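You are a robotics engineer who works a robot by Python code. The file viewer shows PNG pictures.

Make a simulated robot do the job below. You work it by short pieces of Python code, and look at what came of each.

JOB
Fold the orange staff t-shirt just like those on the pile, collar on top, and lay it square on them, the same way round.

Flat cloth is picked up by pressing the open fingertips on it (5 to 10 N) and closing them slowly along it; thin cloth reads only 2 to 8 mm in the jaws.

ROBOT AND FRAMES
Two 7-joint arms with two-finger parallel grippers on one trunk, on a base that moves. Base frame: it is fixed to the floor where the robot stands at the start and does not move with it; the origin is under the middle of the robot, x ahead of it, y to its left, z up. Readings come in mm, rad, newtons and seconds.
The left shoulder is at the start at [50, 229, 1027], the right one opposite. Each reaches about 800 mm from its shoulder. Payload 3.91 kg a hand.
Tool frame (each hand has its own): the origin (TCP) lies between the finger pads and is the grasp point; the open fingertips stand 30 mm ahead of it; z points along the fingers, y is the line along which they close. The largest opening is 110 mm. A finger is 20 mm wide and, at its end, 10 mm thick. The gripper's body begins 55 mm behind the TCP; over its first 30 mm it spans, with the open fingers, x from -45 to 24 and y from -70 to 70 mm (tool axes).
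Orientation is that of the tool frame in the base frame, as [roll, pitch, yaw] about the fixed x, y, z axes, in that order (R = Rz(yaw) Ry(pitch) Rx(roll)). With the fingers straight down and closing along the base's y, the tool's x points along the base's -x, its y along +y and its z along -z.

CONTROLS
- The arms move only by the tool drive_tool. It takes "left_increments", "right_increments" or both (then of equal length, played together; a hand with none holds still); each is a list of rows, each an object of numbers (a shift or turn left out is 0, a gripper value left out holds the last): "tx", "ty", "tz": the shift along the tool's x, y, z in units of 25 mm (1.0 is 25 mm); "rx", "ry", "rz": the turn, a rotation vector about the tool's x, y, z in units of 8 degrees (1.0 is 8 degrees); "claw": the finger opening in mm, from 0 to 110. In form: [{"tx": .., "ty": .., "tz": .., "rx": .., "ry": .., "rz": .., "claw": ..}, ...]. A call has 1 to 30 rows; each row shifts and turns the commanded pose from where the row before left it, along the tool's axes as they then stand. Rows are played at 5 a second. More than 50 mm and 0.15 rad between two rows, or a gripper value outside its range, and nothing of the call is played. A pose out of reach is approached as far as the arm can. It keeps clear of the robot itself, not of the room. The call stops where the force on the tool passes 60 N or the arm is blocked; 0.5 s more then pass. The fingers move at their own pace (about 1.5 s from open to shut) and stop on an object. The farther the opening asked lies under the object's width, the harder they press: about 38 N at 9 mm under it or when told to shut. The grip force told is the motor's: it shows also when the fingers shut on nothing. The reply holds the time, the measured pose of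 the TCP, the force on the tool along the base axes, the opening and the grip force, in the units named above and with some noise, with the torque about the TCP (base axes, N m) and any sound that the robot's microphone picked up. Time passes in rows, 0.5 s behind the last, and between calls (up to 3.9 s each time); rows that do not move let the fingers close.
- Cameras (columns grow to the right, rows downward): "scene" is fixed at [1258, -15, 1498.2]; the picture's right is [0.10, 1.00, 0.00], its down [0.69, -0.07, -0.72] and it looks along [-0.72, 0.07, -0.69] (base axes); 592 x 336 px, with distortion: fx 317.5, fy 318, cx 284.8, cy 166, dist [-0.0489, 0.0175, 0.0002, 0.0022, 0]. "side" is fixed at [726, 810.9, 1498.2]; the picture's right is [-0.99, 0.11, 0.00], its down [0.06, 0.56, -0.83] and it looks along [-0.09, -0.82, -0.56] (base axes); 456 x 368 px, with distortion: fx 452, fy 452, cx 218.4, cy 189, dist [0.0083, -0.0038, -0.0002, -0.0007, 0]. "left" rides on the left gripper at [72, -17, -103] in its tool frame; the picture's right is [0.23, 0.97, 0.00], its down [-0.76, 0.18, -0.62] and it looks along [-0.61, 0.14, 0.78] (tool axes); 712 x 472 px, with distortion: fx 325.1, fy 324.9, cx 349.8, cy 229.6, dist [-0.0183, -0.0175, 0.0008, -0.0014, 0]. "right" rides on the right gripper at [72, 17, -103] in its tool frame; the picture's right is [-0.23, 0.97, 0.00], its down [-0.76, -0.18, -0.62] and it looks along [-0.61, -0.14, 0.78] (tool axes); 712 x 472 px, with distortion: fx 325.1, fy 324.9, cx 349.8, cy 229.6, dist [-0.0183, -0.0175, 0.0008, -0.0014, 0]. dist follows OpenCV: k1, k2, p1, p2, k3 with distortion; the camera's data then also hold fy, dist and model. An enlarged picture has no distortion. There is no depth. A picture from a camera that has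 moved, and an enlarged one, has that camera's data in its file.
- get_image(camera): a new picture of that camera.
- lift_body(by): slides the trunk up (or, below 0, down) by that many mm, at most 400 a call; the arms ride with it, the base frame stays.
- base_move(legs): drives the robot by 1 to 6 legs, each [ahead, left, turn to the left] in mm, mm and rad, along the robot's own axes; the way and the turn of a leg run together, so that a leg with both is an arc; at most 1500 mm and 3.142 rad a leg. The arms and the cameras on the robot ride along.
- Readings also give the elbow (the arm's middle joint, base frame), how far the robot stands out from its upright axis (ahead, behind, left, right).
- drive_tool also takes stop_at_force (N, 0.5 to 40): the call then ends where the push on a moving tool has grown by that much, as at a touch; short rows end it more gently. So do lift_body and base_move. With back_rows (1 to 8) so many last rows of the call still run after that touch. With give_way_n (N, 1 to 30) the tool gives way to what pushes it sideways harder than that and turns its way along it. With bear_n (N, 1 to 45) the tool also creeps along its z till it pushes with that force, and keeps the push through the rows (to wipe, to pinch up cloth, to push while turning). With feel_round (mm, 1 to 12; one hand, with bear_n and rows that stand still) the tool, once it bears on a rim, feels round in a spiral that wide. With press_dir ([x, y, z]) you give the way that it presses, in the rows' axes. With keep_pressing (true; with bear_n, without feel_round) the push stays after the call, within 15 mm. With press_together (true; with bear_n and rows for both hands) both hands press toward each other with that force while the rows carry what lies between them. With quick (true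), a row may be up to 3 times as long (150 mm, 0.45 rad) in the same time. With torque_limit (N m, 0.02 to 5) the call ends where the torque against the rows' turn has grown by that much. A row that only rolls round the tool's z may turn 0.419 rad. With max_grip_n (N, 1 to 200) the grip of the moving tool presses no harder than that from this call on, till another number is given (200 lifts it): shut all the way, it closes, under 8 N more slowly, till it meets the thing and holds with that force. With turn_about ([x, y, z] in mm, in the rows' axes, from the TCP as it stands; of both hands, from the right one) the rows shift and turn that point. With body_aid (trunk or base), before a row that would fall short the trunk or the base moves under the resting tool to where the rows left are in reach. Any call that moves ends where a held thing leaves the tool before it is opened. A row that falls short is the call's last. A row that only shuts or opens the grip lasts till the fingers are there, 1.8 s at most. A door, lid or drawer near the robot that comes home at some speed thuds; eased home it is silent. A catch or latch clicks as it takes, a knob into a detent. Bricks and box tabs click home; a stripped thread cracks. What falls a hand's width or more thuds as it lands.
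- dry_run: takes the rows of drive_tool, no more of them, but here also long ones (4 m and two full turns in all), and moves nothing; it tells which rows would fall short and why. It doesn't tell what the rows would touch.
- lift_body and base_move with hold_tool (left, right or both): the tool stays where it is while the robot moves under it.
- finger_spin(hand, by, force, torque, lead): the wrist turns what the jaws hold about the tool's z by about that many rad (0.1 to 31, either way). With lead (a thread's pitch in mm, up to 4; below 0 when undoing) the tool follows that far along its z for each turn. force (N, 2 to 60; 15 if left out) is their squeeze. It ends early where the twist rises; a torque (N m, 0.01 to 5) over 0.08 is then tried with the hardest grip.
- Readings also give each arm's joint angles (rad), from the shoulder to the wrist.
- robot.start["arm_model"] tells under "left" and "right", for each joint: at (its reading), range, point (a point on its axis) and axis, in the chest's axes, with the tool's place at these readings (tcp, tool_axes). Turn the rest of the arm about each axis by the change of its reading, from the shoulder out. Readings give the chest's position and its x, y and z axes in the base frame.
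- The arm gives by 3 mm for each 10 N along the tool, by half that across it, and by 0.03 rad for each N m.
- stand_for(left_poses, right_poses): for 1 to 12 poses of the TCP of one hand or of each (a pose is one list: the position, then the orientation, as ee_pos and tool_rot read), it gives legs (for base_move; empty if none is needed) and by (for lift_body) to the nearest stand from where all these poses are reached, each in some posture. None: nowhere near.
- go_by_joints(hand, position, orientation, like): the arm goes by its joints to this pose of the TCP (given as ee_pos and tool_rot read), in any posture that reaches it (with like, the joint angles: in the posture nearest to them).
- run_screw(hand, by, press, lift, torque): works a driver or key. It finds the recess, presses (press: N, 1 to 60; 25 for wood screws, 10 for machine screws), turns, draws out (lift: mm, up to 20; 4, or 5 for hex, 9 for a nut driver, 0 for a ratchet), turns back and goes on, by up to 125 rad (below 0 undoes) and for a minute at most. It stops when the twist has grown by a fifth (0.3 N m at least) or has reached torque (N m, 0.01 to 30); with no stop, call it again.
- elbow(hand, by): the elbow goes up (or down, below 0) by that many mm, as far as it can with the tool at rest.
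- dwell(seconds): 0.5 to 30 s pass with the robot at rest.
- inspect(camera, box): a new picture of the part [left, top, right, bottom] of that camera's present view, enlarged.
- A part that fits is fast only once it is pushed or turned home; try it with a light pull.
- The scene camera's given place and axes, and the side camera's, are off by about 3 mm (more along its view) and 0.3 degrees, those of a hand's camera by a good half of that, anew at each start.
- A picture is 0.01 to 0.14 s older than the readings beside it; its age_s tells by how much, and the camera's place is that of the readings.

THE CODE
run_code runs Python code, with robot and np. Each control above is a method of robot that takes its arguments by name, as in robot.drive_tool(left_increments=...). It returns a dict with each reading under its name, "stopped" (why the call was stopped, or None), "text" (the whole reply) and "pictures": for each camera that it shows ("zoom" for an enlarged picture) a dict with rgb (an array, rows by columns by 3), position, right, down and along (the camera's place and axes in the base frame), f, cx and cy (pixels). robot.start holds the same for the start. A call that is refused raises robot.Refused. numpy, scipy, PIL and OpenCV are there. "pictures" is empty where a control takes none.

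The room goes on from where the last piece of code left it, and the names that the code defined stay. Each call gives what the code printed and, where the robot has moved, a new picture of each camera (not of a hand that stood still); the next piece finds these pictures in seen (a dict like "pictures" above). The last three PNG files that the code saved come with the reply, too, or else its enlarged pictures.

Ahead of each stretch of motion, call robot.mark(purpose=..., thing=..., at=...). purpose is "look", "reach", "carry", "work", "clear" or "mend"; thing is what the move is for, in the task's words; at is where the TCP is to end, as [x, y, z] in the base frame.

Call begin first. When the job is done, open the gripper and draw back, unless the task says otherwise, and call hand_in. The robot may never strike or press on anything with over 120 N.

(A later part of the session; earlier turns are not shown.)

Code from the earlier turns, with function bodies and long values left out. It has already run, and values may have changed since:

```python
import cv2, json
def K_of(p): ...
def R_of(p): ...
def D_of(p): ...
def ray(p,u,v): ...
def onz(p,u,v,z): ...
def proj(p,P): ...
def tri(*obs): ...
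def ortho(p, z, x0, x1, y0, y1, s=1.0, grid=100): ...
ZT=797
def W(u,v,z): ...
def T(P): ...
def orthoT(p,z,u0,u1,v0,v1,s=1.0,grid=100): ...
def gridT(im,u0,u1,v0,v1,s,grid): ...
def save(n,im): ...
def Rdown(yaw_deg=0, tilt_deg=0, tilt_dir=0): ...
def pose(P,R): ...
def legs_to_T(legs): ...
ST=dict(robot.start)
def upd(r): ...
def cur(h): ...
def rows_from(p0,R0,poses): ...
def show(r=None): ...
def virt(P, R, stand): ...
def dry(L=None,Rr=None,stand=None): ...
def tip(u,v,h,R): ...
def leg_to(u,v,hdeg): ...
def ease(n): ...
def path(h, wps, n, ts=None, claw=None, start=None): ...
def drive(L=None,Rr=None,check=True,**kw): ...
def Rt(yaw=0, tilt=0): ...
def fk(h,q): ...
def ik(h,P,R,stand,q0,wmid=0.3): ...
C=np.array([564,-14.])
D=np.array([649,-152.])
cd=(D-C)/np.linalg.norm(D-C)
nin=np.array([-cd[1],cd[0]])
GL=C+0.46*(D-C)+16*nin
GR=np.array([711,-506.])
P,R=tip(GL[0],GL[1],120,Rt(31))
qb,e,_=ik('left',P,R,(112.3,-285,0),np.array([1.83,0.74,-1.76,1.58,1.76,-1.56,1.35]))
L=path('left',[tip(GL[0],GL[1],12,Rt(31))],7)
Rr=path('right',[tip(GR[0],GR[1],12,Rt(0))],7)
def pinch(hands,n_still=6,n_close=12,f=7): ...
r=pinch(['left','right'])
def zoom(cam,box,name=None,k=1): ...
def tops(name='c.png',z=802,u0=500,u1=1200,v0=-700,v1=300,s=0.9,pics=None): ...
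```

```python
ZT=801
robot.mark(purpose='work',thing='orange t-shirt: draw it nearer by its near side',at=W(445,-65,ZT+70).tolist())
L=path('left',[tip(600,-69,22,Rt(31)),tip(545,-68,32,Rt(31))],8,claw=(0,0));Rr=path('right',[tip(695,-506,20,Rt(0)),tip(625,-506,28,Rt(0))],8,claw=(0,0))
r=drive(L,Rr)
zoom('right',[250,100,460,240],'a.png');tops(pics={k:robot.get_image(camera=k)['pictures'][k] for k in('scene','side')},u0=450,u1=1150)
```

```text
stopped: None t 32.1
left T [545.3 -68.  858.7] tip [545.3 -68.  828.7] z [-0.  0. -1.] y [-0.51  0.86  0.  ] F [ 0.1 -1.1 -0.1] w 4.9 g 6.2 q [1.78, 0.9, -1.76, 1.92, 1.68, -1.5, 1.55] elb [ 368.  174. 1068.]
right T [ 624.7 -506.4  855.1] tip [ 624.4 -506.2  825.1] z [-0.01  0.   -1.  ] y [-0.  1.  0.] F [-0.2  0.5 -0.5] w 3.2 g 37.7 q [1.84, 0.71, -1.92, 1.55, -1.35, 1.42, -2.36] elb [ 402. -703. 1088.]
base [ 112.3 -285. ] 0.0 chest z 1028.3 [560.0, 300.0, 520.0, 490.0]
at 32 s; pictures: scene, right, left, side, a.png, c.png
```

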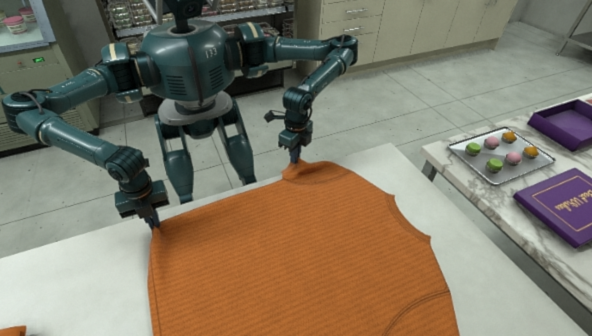

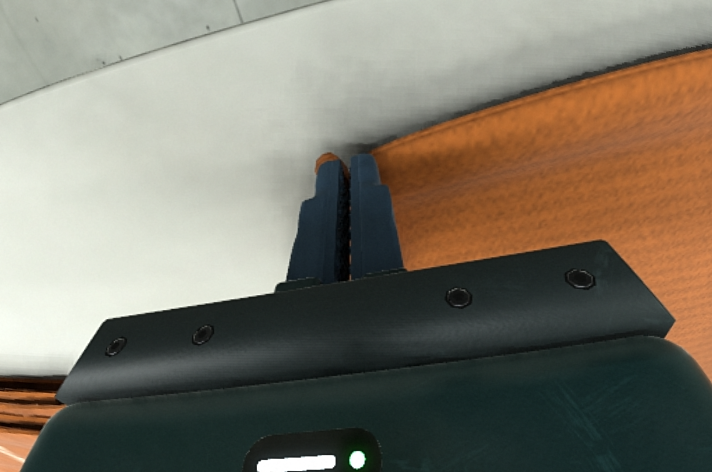

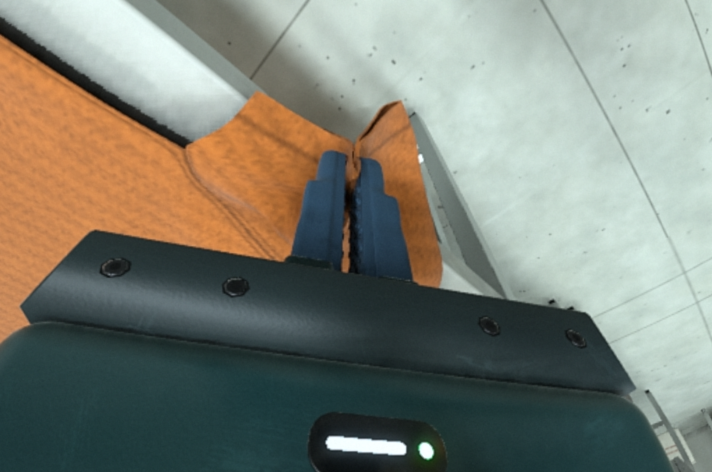

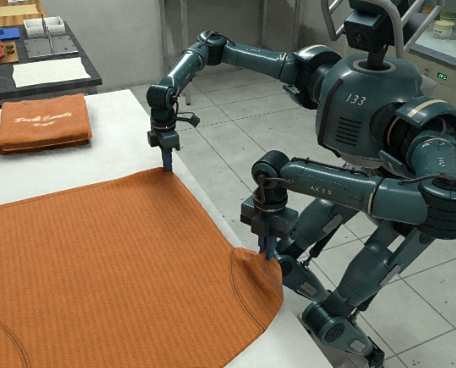

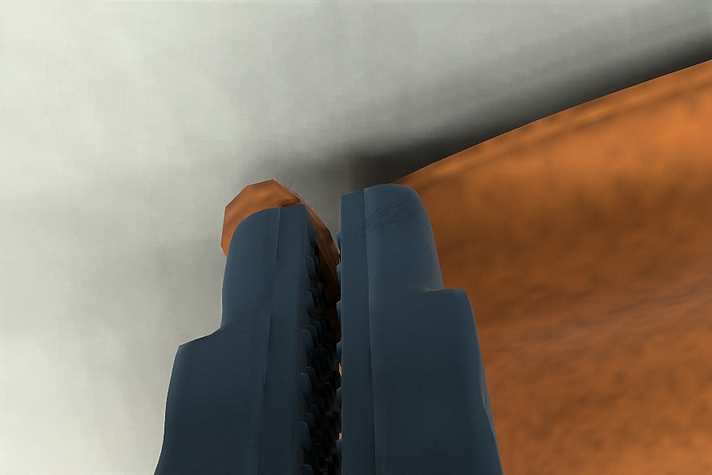

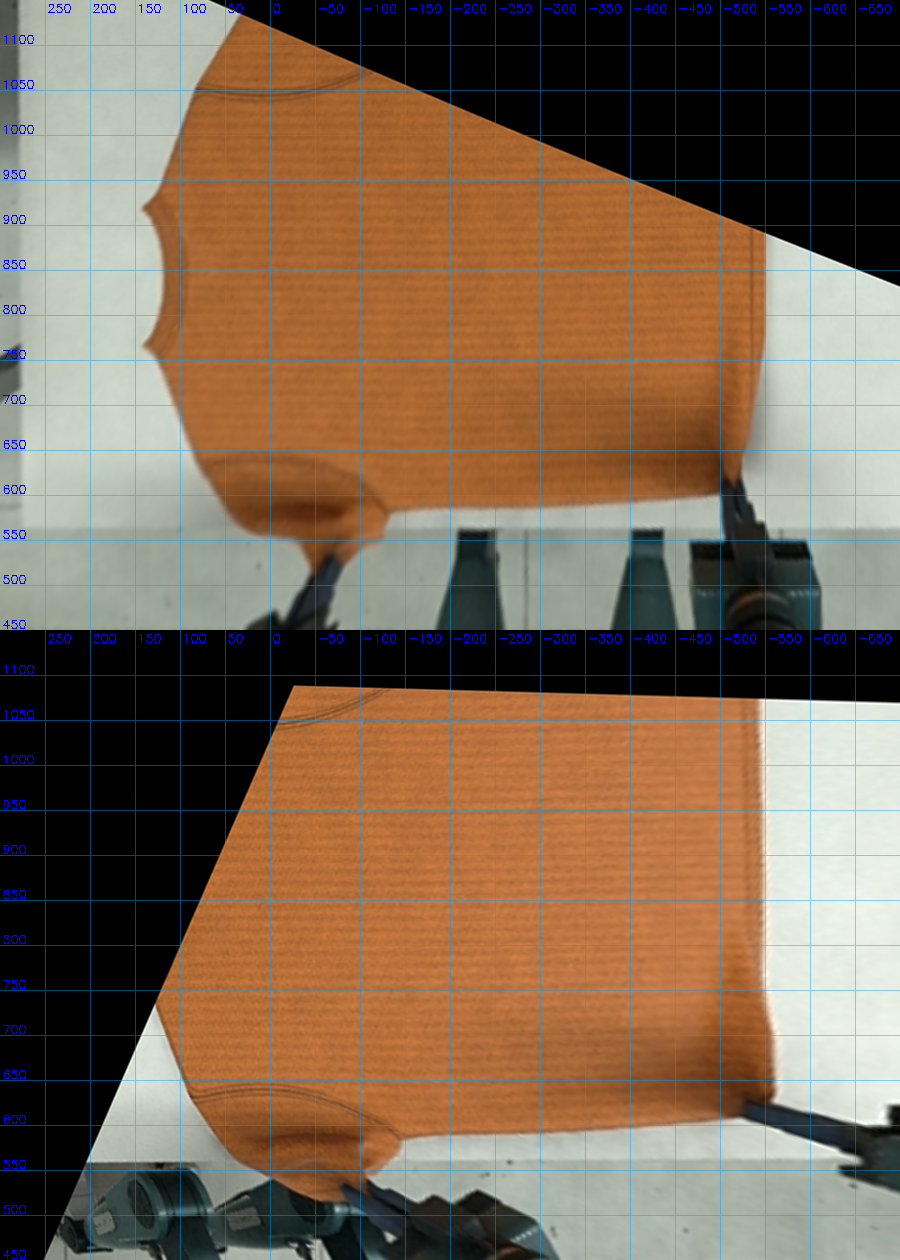

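```python
L=path('left',[tip(440,-68,40,Rt(31))],8,claw=(0,0));Rr=path('right',[tip(508,-506,34,Rt(0))],8,claw=(0,0))
r=drive(L,Rr)
def fresh(): return {k:robot.get_image(camera=k)['pictures'][k] for k in('scene','side')}
F1=fresh();tops(pics=F1,u0=450,u1=1150)
```

```text
stopped: None t 34.5
left T [439.5 -68.6 870.3] tip [439.5 -68.5 840.3] z [-0.  0. -1.] y [-0.51  0.86  0.  ] F [ 0.4 -0.7 -0.4] w 4.9 g 6.7 q [1.86, 1.08, -1.75, 2.33, 1.71, -1.53, 1.78] elb [ 322.  207. 1070.]
right T [ 508.1 -505.3  865.3] tip [ 507.9 -505.3  835.3] z [-0.01 -0.   -1.  ] y [ 0.  1. -0.] F [-0.2  0.5 -0.2] w 3.2 g 38.2 q [1.96, 0.95, -1.94, 2.06, -1.39, 1.43, -2.08] elb [ 346. -755. 1094.]
base [ 112.3 -285. ] 0.0 chest z 1027.0 [440.0, 300.0, 550.0, 540.0]
at 35 s; pictures: scene, right, left, side, c.png
```

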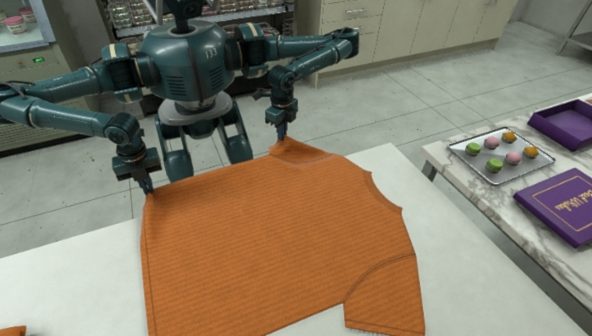

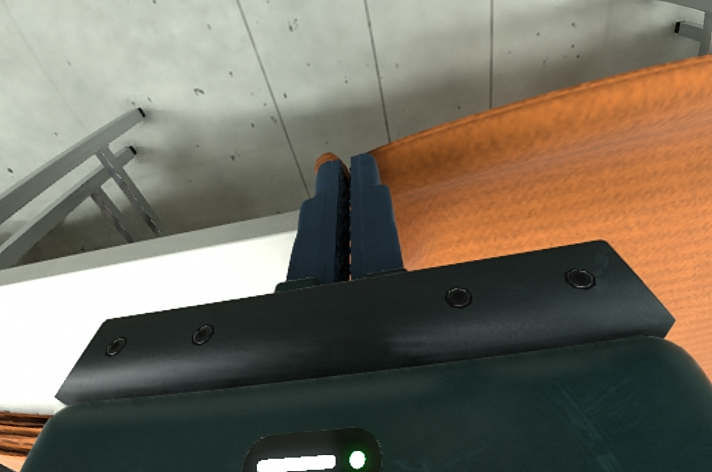

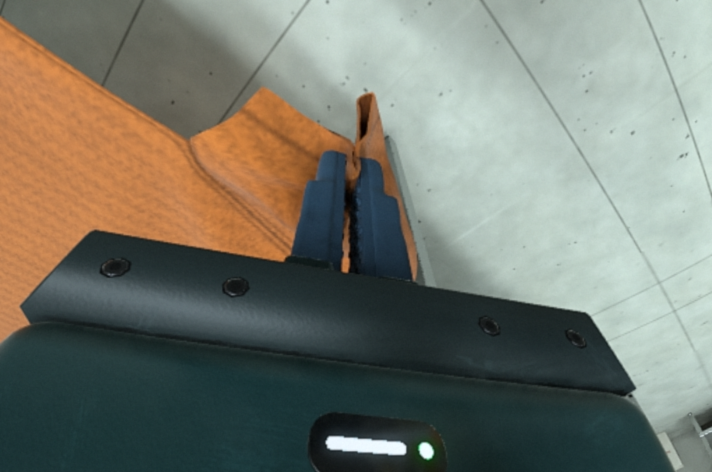

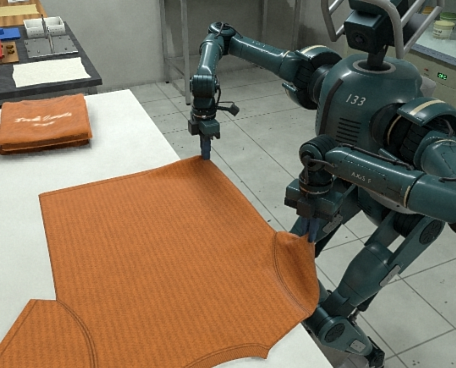

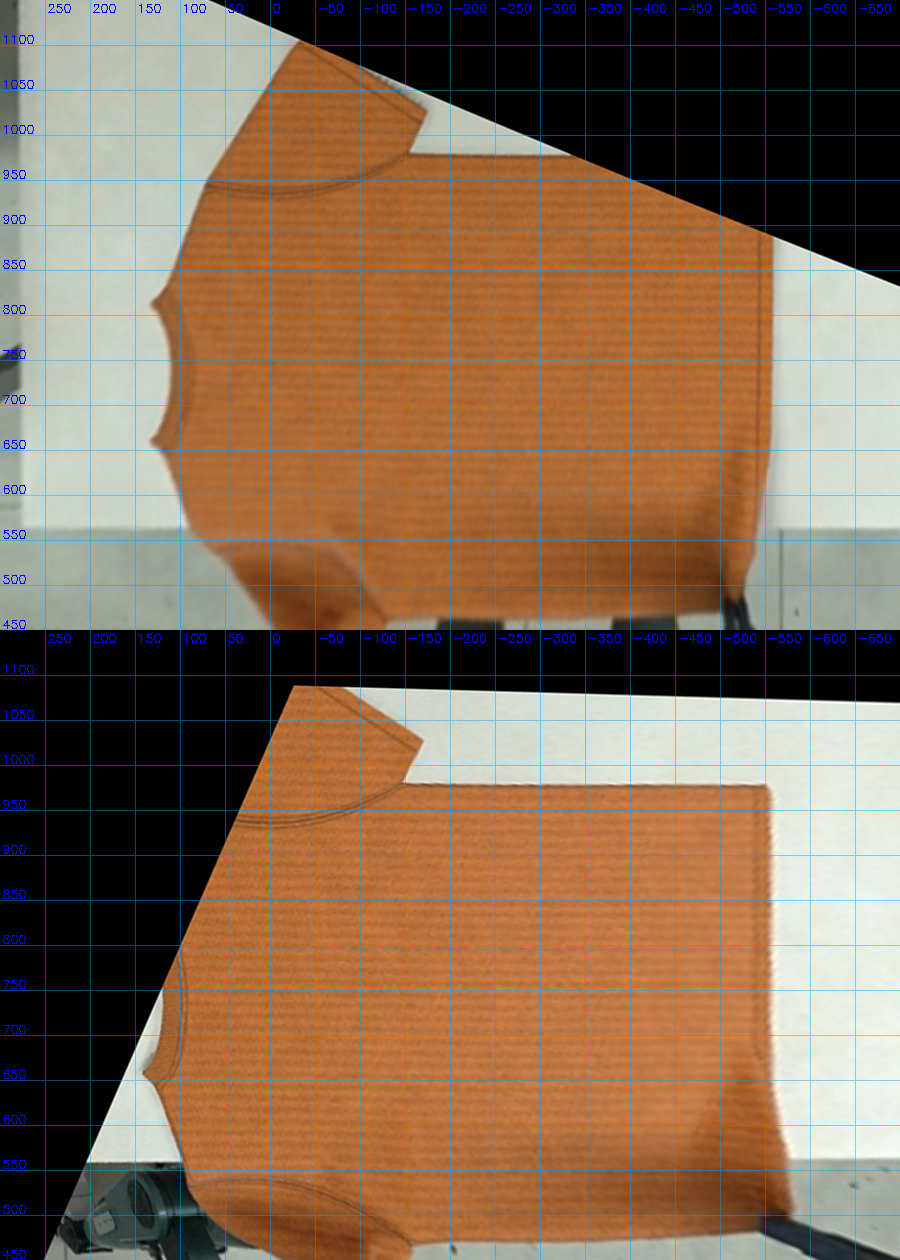

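```python
robot.mark(purpose='work',thing='orange t-shirt: fold the near side in',at=W(771,-88,ZT+45).tolist())
ts=[0.33,0.66,1.0]
L=path('left',[tip(485,-74,118,Rt(22,-3)),tip(555,-80,160,Rt(10,-10)),tip(630,-84,163,Rt(-4,-18))],14,ts,claw=(0,0))
Rr=path('right',[tip(532,-507,60,Rt(0,-8)),tip(568,-509,78,Rt(0,-17)),tip(608,-510,80,Rt(0,-27))],14,ts,claw=(0,0))
r=drive(L,Rr)
F1=fresh();tops(pics=F1,u0=450,u1=1150)
```

```text
stopped: None t 38.1
left T [638.8 -83.3 992.8] tip [629.5 -82.7 964.3] z [-0.31  0.02 -0.95] y [ 0.06  1.   -0.  ] F [-0.1 -0.3 -0.1] w 4.9 g 6.2 q [1.97, 0.42, -1.85, 1.0, 2.09, -1.95, 0.52] elb [ 434.   51. 1135.]
right T [ 621.3 -509.6  908.7] tip [ 607.9 -509.8  881.8] z [-0.45 -0.01 -0.9 ] y [-0.    1.   -0.01] F [-0.6  0.1 -0.1] w 3.2 g 38.1 q [1.83, 0.49, -1.91, 1.07, -1.03, 1.9, -2.58] elb [ 438. -643. 1094.]
base [ 112.3 -285. ] 0.0 chest z 1027.6 [650.0, 300.0, 410.0, 420.0]
at 38 s; pictures: scene, right, left, side, c.png
```

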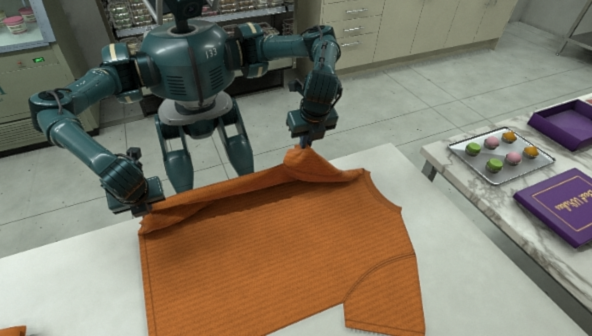

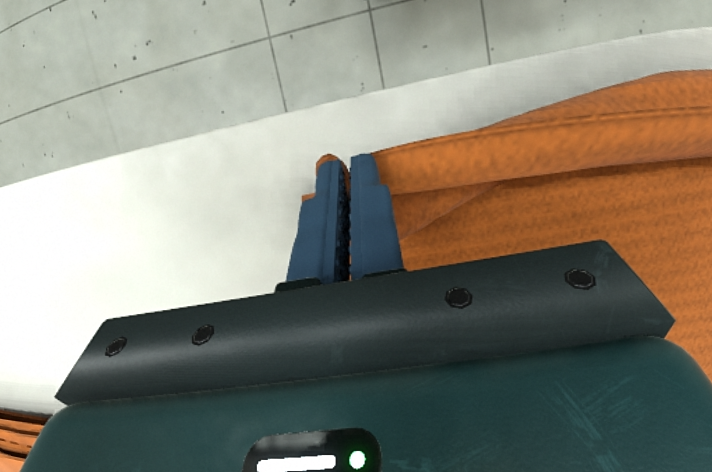

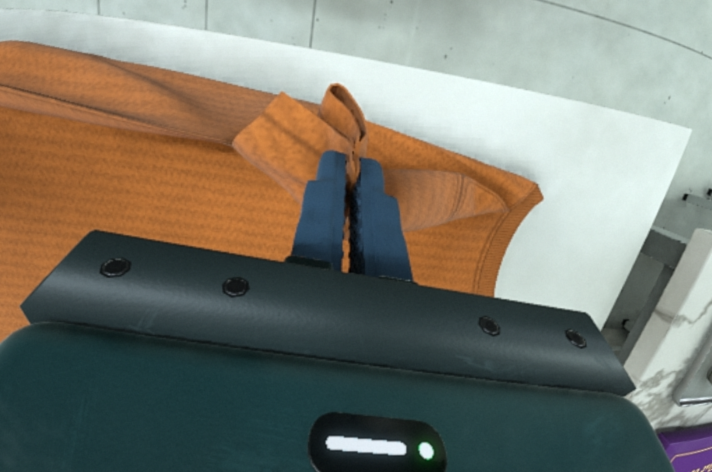

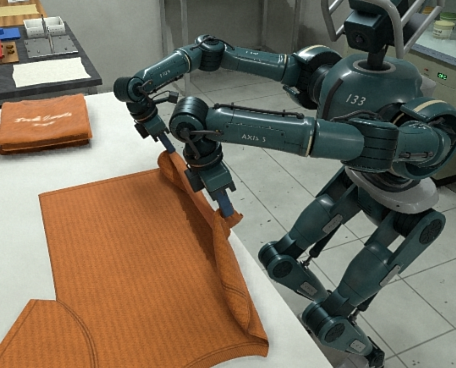

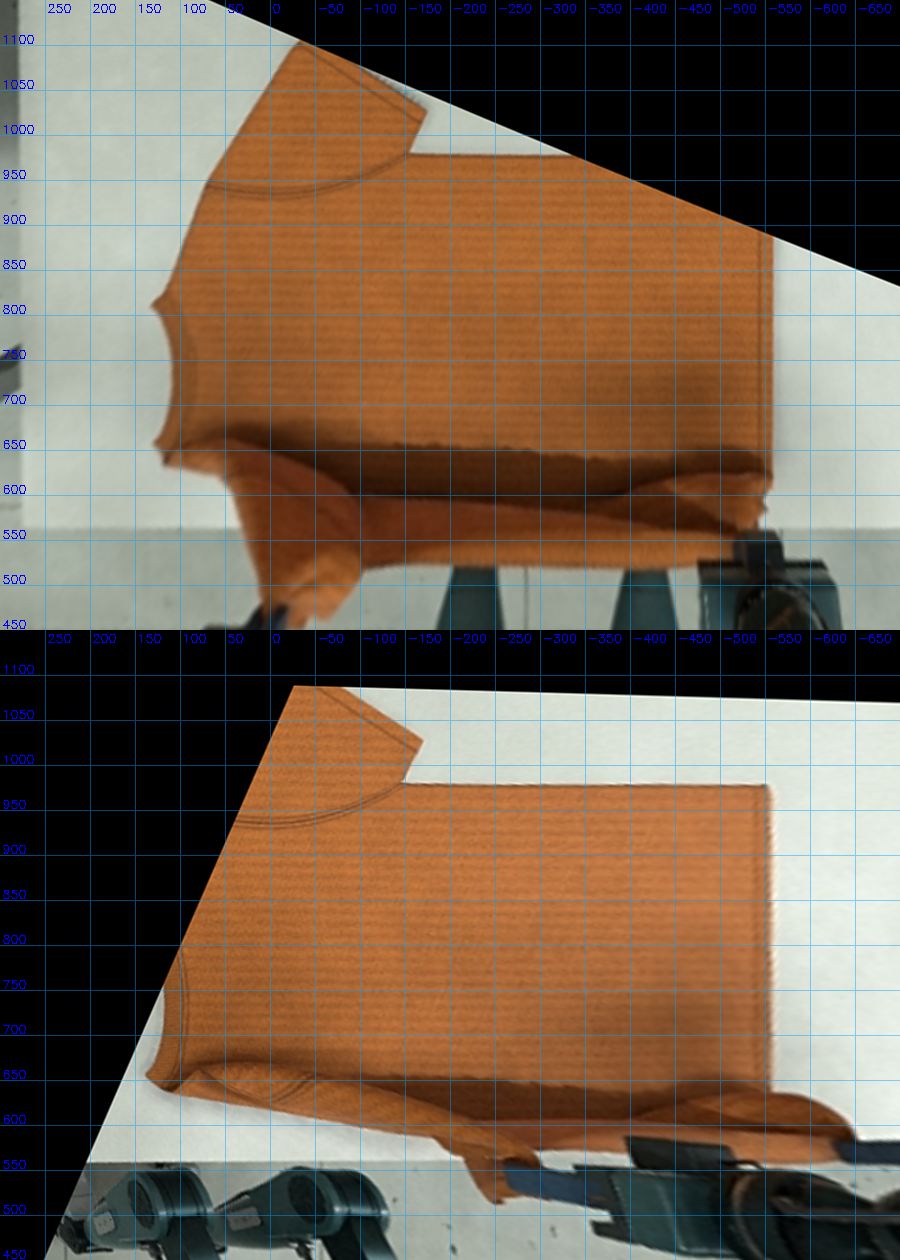

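```python
za=zoom('scene',[120,120,400,260],'a.png',2);zb=zoom('side',[140,130,300,368],'b.png',2);zc=zoom('left',[200,50,560,290],'c.png',1.5)
```

```text
at 39 s; pictures: a.png, b.png, c.png
```

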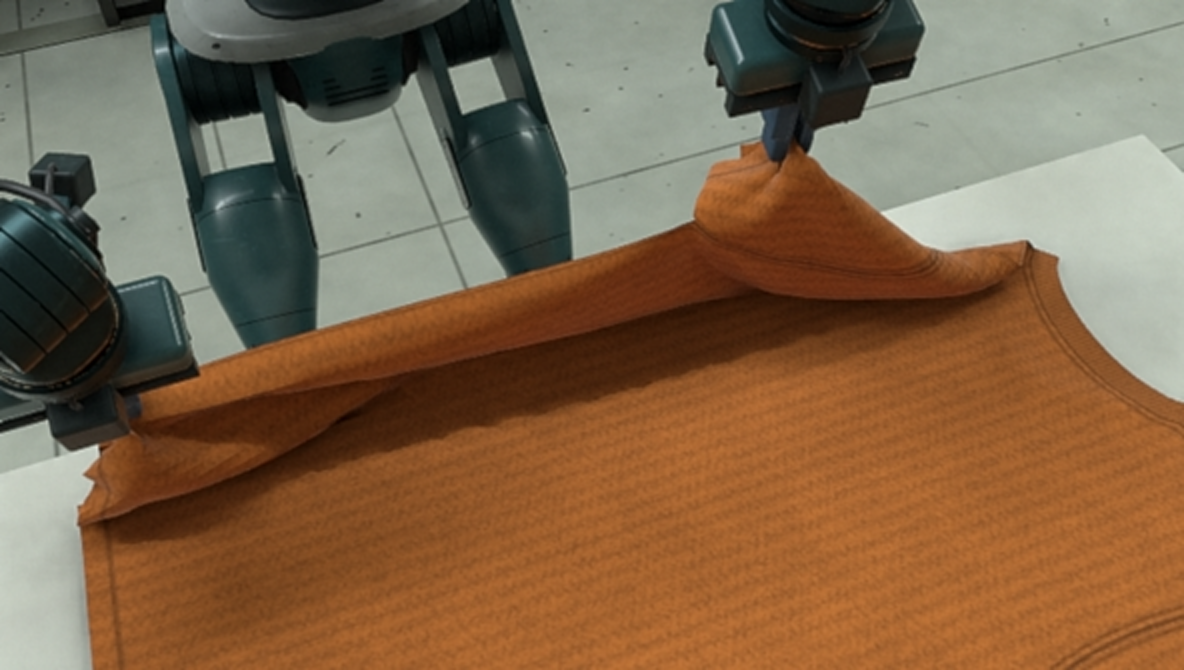

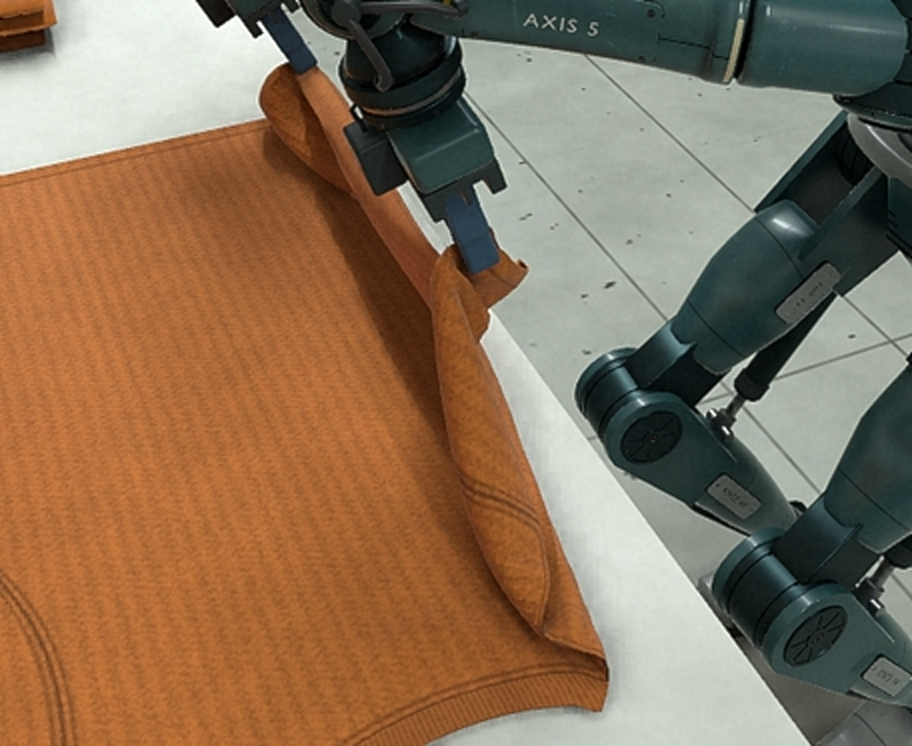

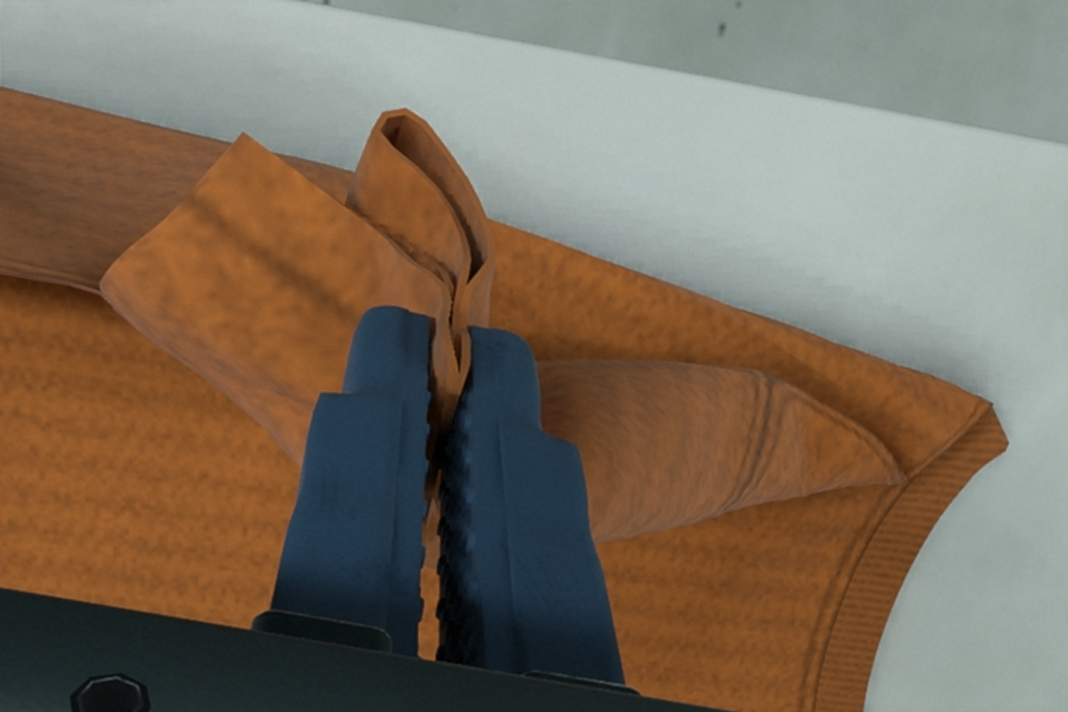

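```python
robot.mark(purpose='mend',thing='orange t-shirt: near flap folded too far in at the shoulder',at=W(450,-70,ZT+60).tolist())
ts=[0.5,1.0]
L=path('left',[tip(520,-76,110,Rt(15,-15)),tip(438,-70,25,Rt(28,-15))],12,ts,claw=(0,0))
Rr=path('right',[tip(550,-508,58,Rt(0,-22)),tip(510,-507,22,Rt(0,-20))],12,ts,claw=(0,0))
r=drive(L,Rr)
F1=fresh();tops(pics=F1,u0=450,u1=1150);zb=zoom('side',[150,130,340,368],'b.png',2)
```

```text
stopped: None t 41.7
left T [445.3 -65.9 855.2] tip [438.5 -69.6 826.2] z [-0.23 -0.13 -0.97] y [-0.47  0.88 -0.01] F [ 0.6 -0.9  0.2] w 4.9 g 5.9 q [1.99, 1.05, -2.02, 2.15, 1.97, -1.41, 1.48] elb [ 323.  204. 1088.]
right T [ 519.8 -507.4  851.1] tip [ 509.2 -507.3  823. ] z [-0.35  0.01 -0.94] y [0.   1.   0.01] F [-0.5  0.6 -0.2] w 3.2 g 38.4 q [1.86, 0.8, -1.95, 1.74, -1.12, 1.6, -2.28] elb [ 384. -724. 1085.]
base [ 112.3 -285. ] 0.0 chest z 1027.3 [530.0, 300.0, 560.0, 510.0]
at 42 s; pictures: scene, right, left, side, c.png, b.png
```

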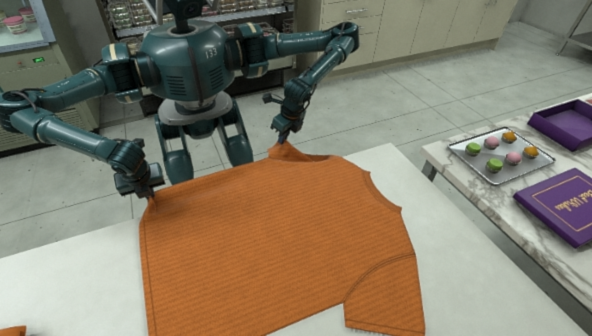

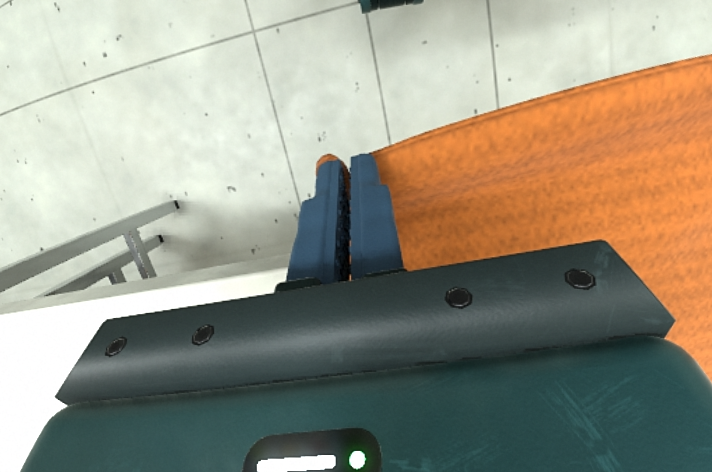

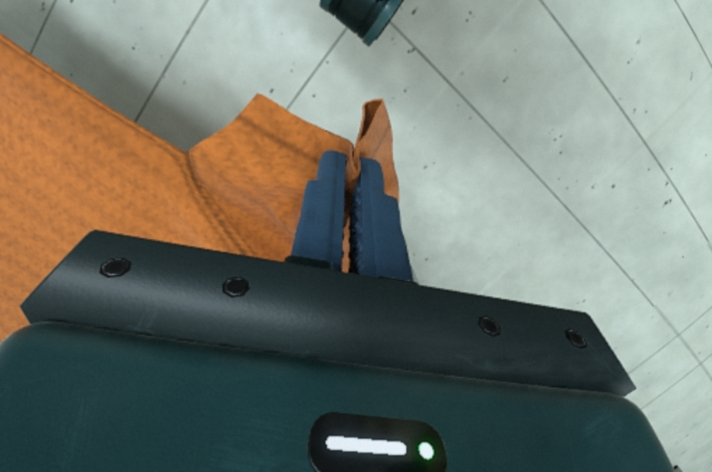

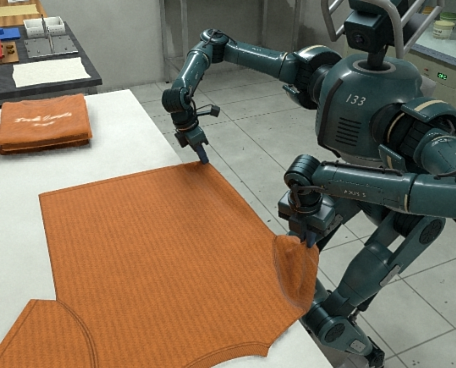

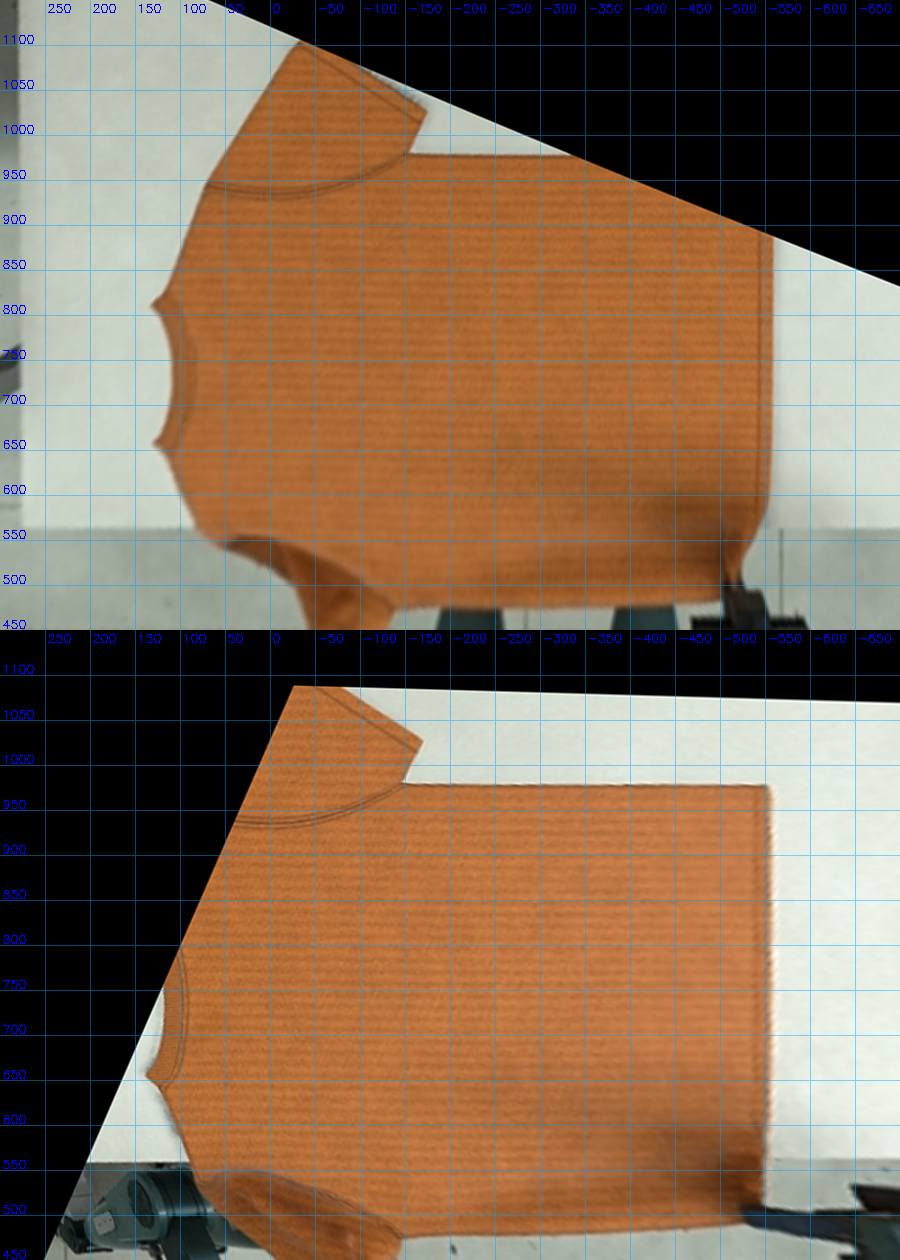

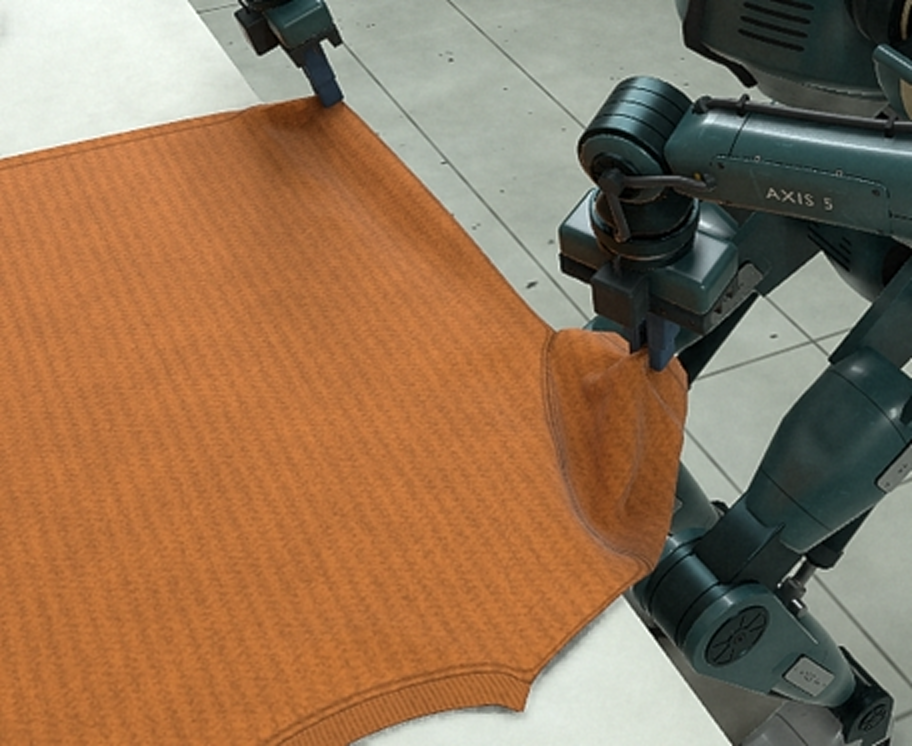

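```python
robot.mark(purpose='work',thing='orange t-shirt: fold the near side in',at=W(765,-80,ZT+45).tolist())
ts=[0.33,0.66,1.0]
L=path('left',[tip(490,-70,42,Rt(24,-28)),tip(542,-70,62,Rt(16,-30)),tip(595,-70,75,Rt(6,-26))],14,ts,claw=(0,0))
Rr=path('right',[tip(532,-508,32,Rt(0,-30)),tip(556,-509,42,Rt(0,-34)),tip(580,-510,46,Rt(0,-34))],14,ts,claw=(0,0))
r=drive(L,Rr)
if r:
    F1=fresh();tops(pics=F1,u0=450,u1=1150);zb=zoom('side',[140,130,330,368],'b.png',2);za=zoom('scene',[120,120,400,260],'a.png',2)
```

```text
stopped: None t 45.2
left T [608.5 -68.3 902.9] tip [595.4 -69.6 875.9] z [-0.44 -0.04 -0.9 ] y [-0.11  0.99  0.  ] F [ 0.2 -0.3  0.1] w 4.9 g 6.0 q [1.84, 0.55, -1.9, 1.18, 2.14, -1.84, 0.72] elb [ 431.   88. 1093.]
right T [ 596.9 -510.1  872.8] tip [ 580.3 -510.2  847.8] z [-0.55 -0.   -0.83] y [ 0.  1. -0.] F [-0.8  0.1 -0.3] w 3.2 g 38.1 q [1.77, 0.5, -1.95, 1.11, -0.98, 1.9, -2.56] elb [ 439. -648. 1076.]
base [ 112.3 -285. ] 0.0 chest z 1027.2 [650.0, 300.0, 440.0, 430.0]
at 46 s; pictures: scene, right, left, side, c.png, b.png, a.png
```

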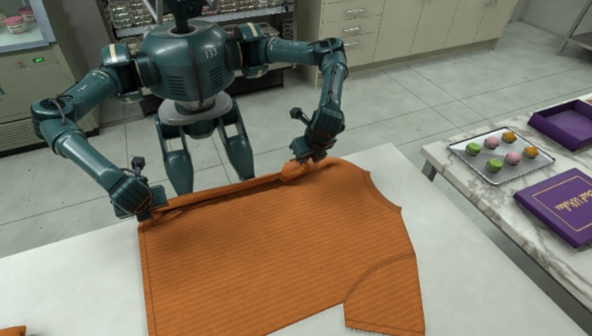

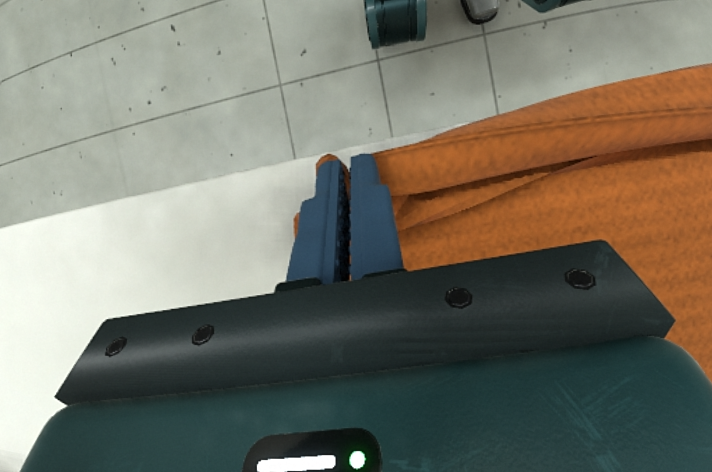

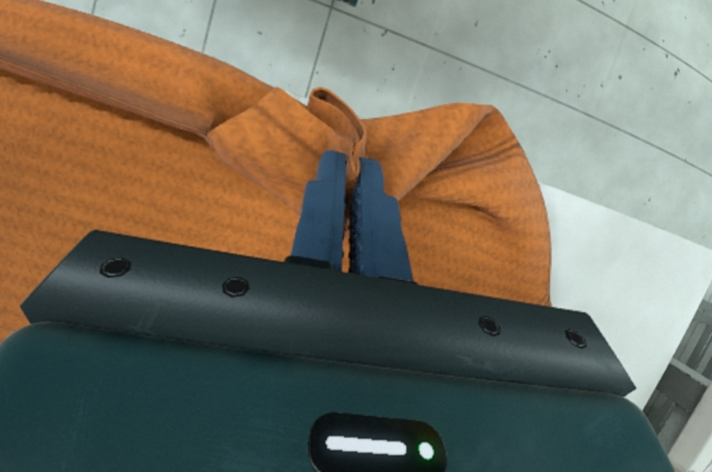

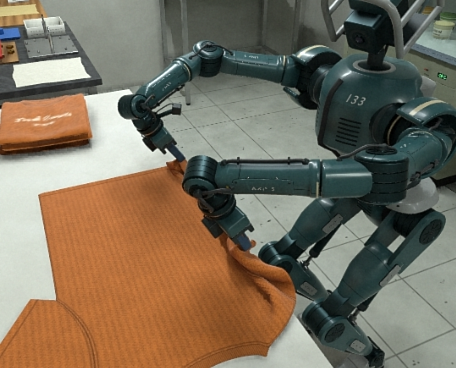

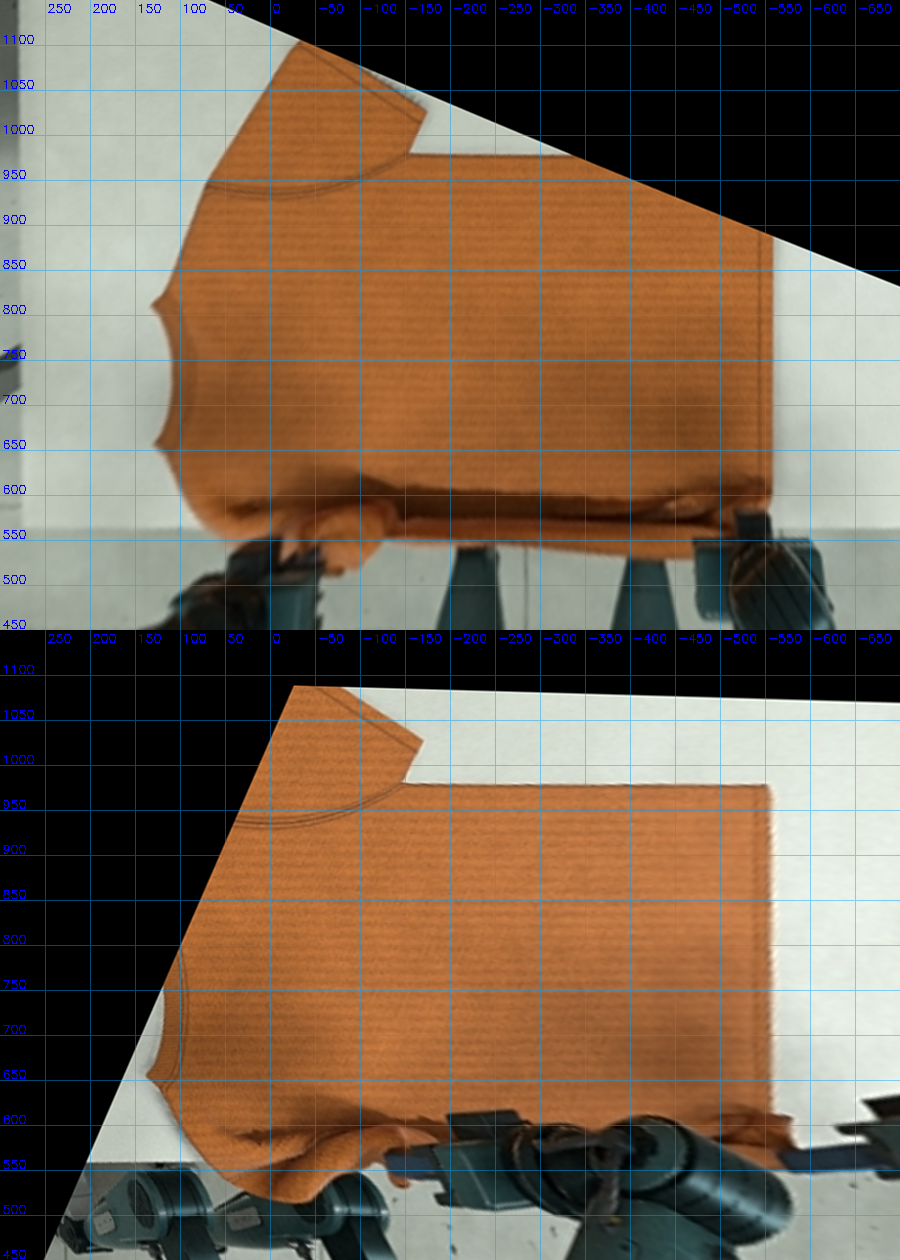

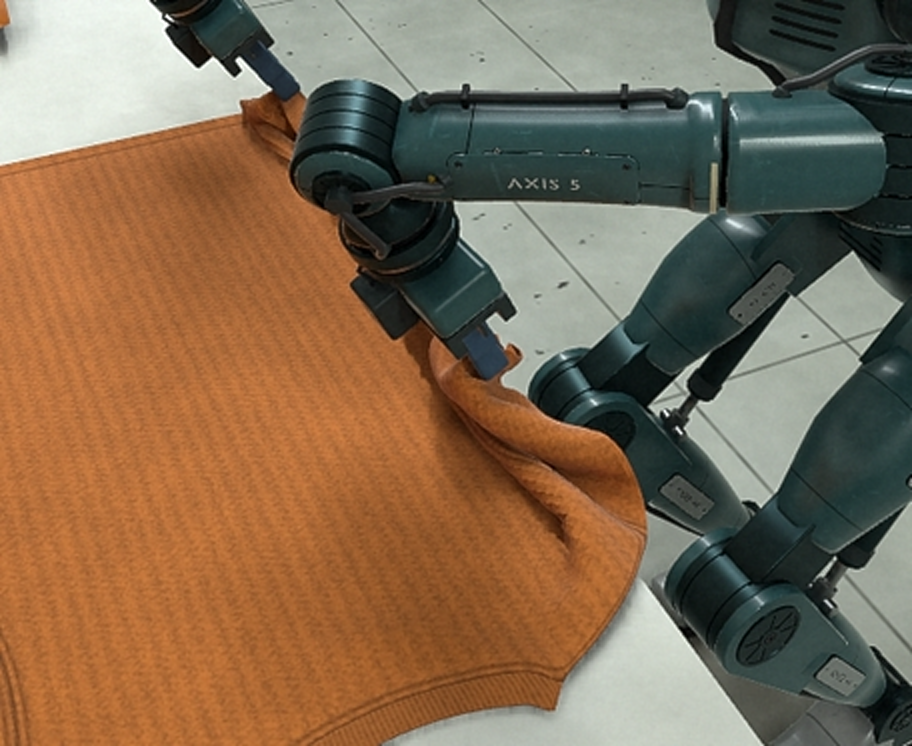

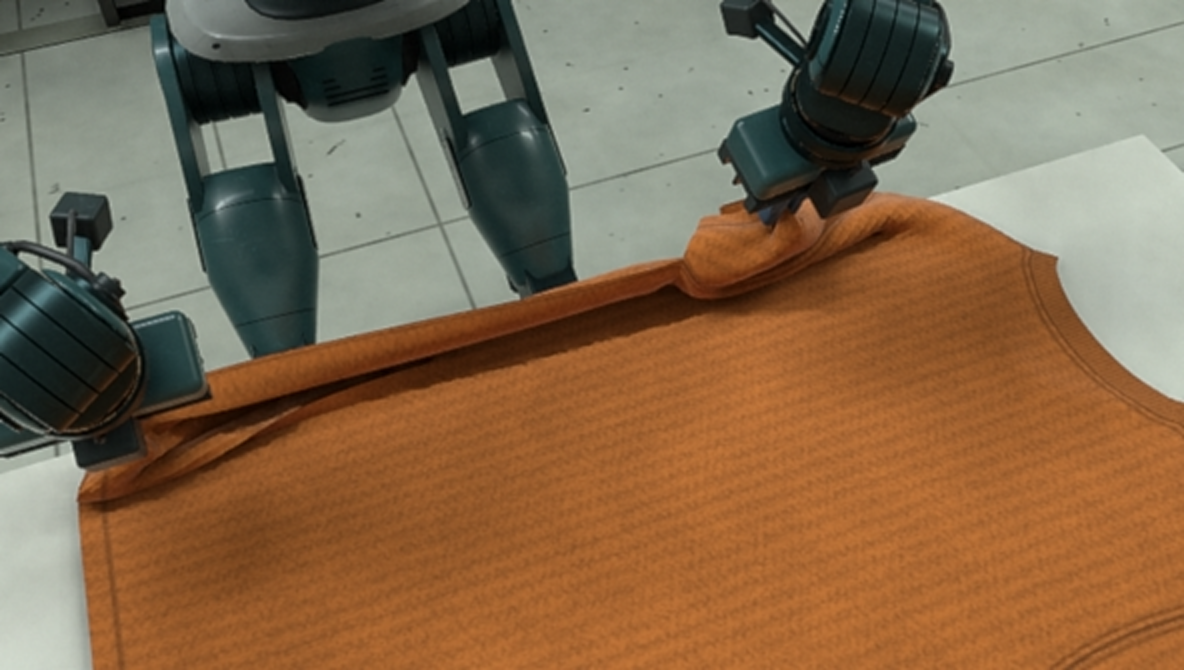

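```python
r=robot.base_move(legs=[leg_to(385,-285,0)],hold_tool='both');show(r)
ts=[0.5,1.0]
L=path('left',[tip(650,-72,85,Rt(-6,-38)),tip(700,-75,75,Rt(-16,-45))],10,ts,claw=(0,0))
Rr=path('right',[tip(605,-511,48,Rt(0,-45)),tip(628,-512,44,Rt(0,-52))],10,ts,claw=(0,0))
if r['stopped'] is None: r=drive(L,Rr)
if r:
    F1=fresh();tops(pics=F1,u0=450,u1=1150);zb=zoom('side',[120,130,310,368],'b.png',2);za=zoom('scene',[120,120,400,260],'a.png',2)
```

```text
stopped: None t 51.8
left T [609.  -69.6 902.5] tip [595.8 -70.7 875.5] z [-0.44 -0.04 -0.9 ] y [-0.11  0.99  0.01] F [ 0.2 -0.4  0. ] w 4.9 g 5.8 q [2.06, 1.12, -1.92, 2.4, 2.23, -1.61, 1.33] elb [ 575.  213. 1094.]
right T [ 596.5 -509.7  872.3] tip [ 579.9 -509.7  847.3] z [-0.55 -0.   -0.83] y [ 0.  1. -0.] F [-0.4  0.2 -0.2] w 3.2 g 37.6 q [1.94, 1.09, -1.97, 2.37, -0.95, 1.62, -1.94] elb [ 585. -782. 1078.]
base [ 383.3 -284.4] -0.0 chest z 1027.6 [370.0, 300.0, 560.0, 560.0]
stopped: None t 54.1
left T [720.9 -81.2 897.1] tip [700.5 -75.5 875.8] z [-0.68  0.19 -0.71] y [ 0.28  0.96 -0.  ] F [-0.3 -0.3  0.1] w 4.9 g 5.7 q [1.88, 0.68, -1.96, 1.77, 2.31, -1.92, 0.78] elb [ 680.  122. 1098.]
right T [ 651.1 -511.4  863.5] tip [ 627.5 -511.4  845. ] z [-0.79  0.   -0.62] y [ 0.  1. -0.] F [-0.5  0.1  0. ] w 3.2 g 38.0 q [1.8, 0.9, -2.01, 1.98, -0.78, 1.78, -2.14] elb [ 636. -748. 1067.]
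base [ 383.3 -284.5] -0.0 chest z 1027.8 [520.0, 300.0, 480.0, 530.0]
at 55 s; pictures: scene, right, left, side, c.png, b.png, a.png
```

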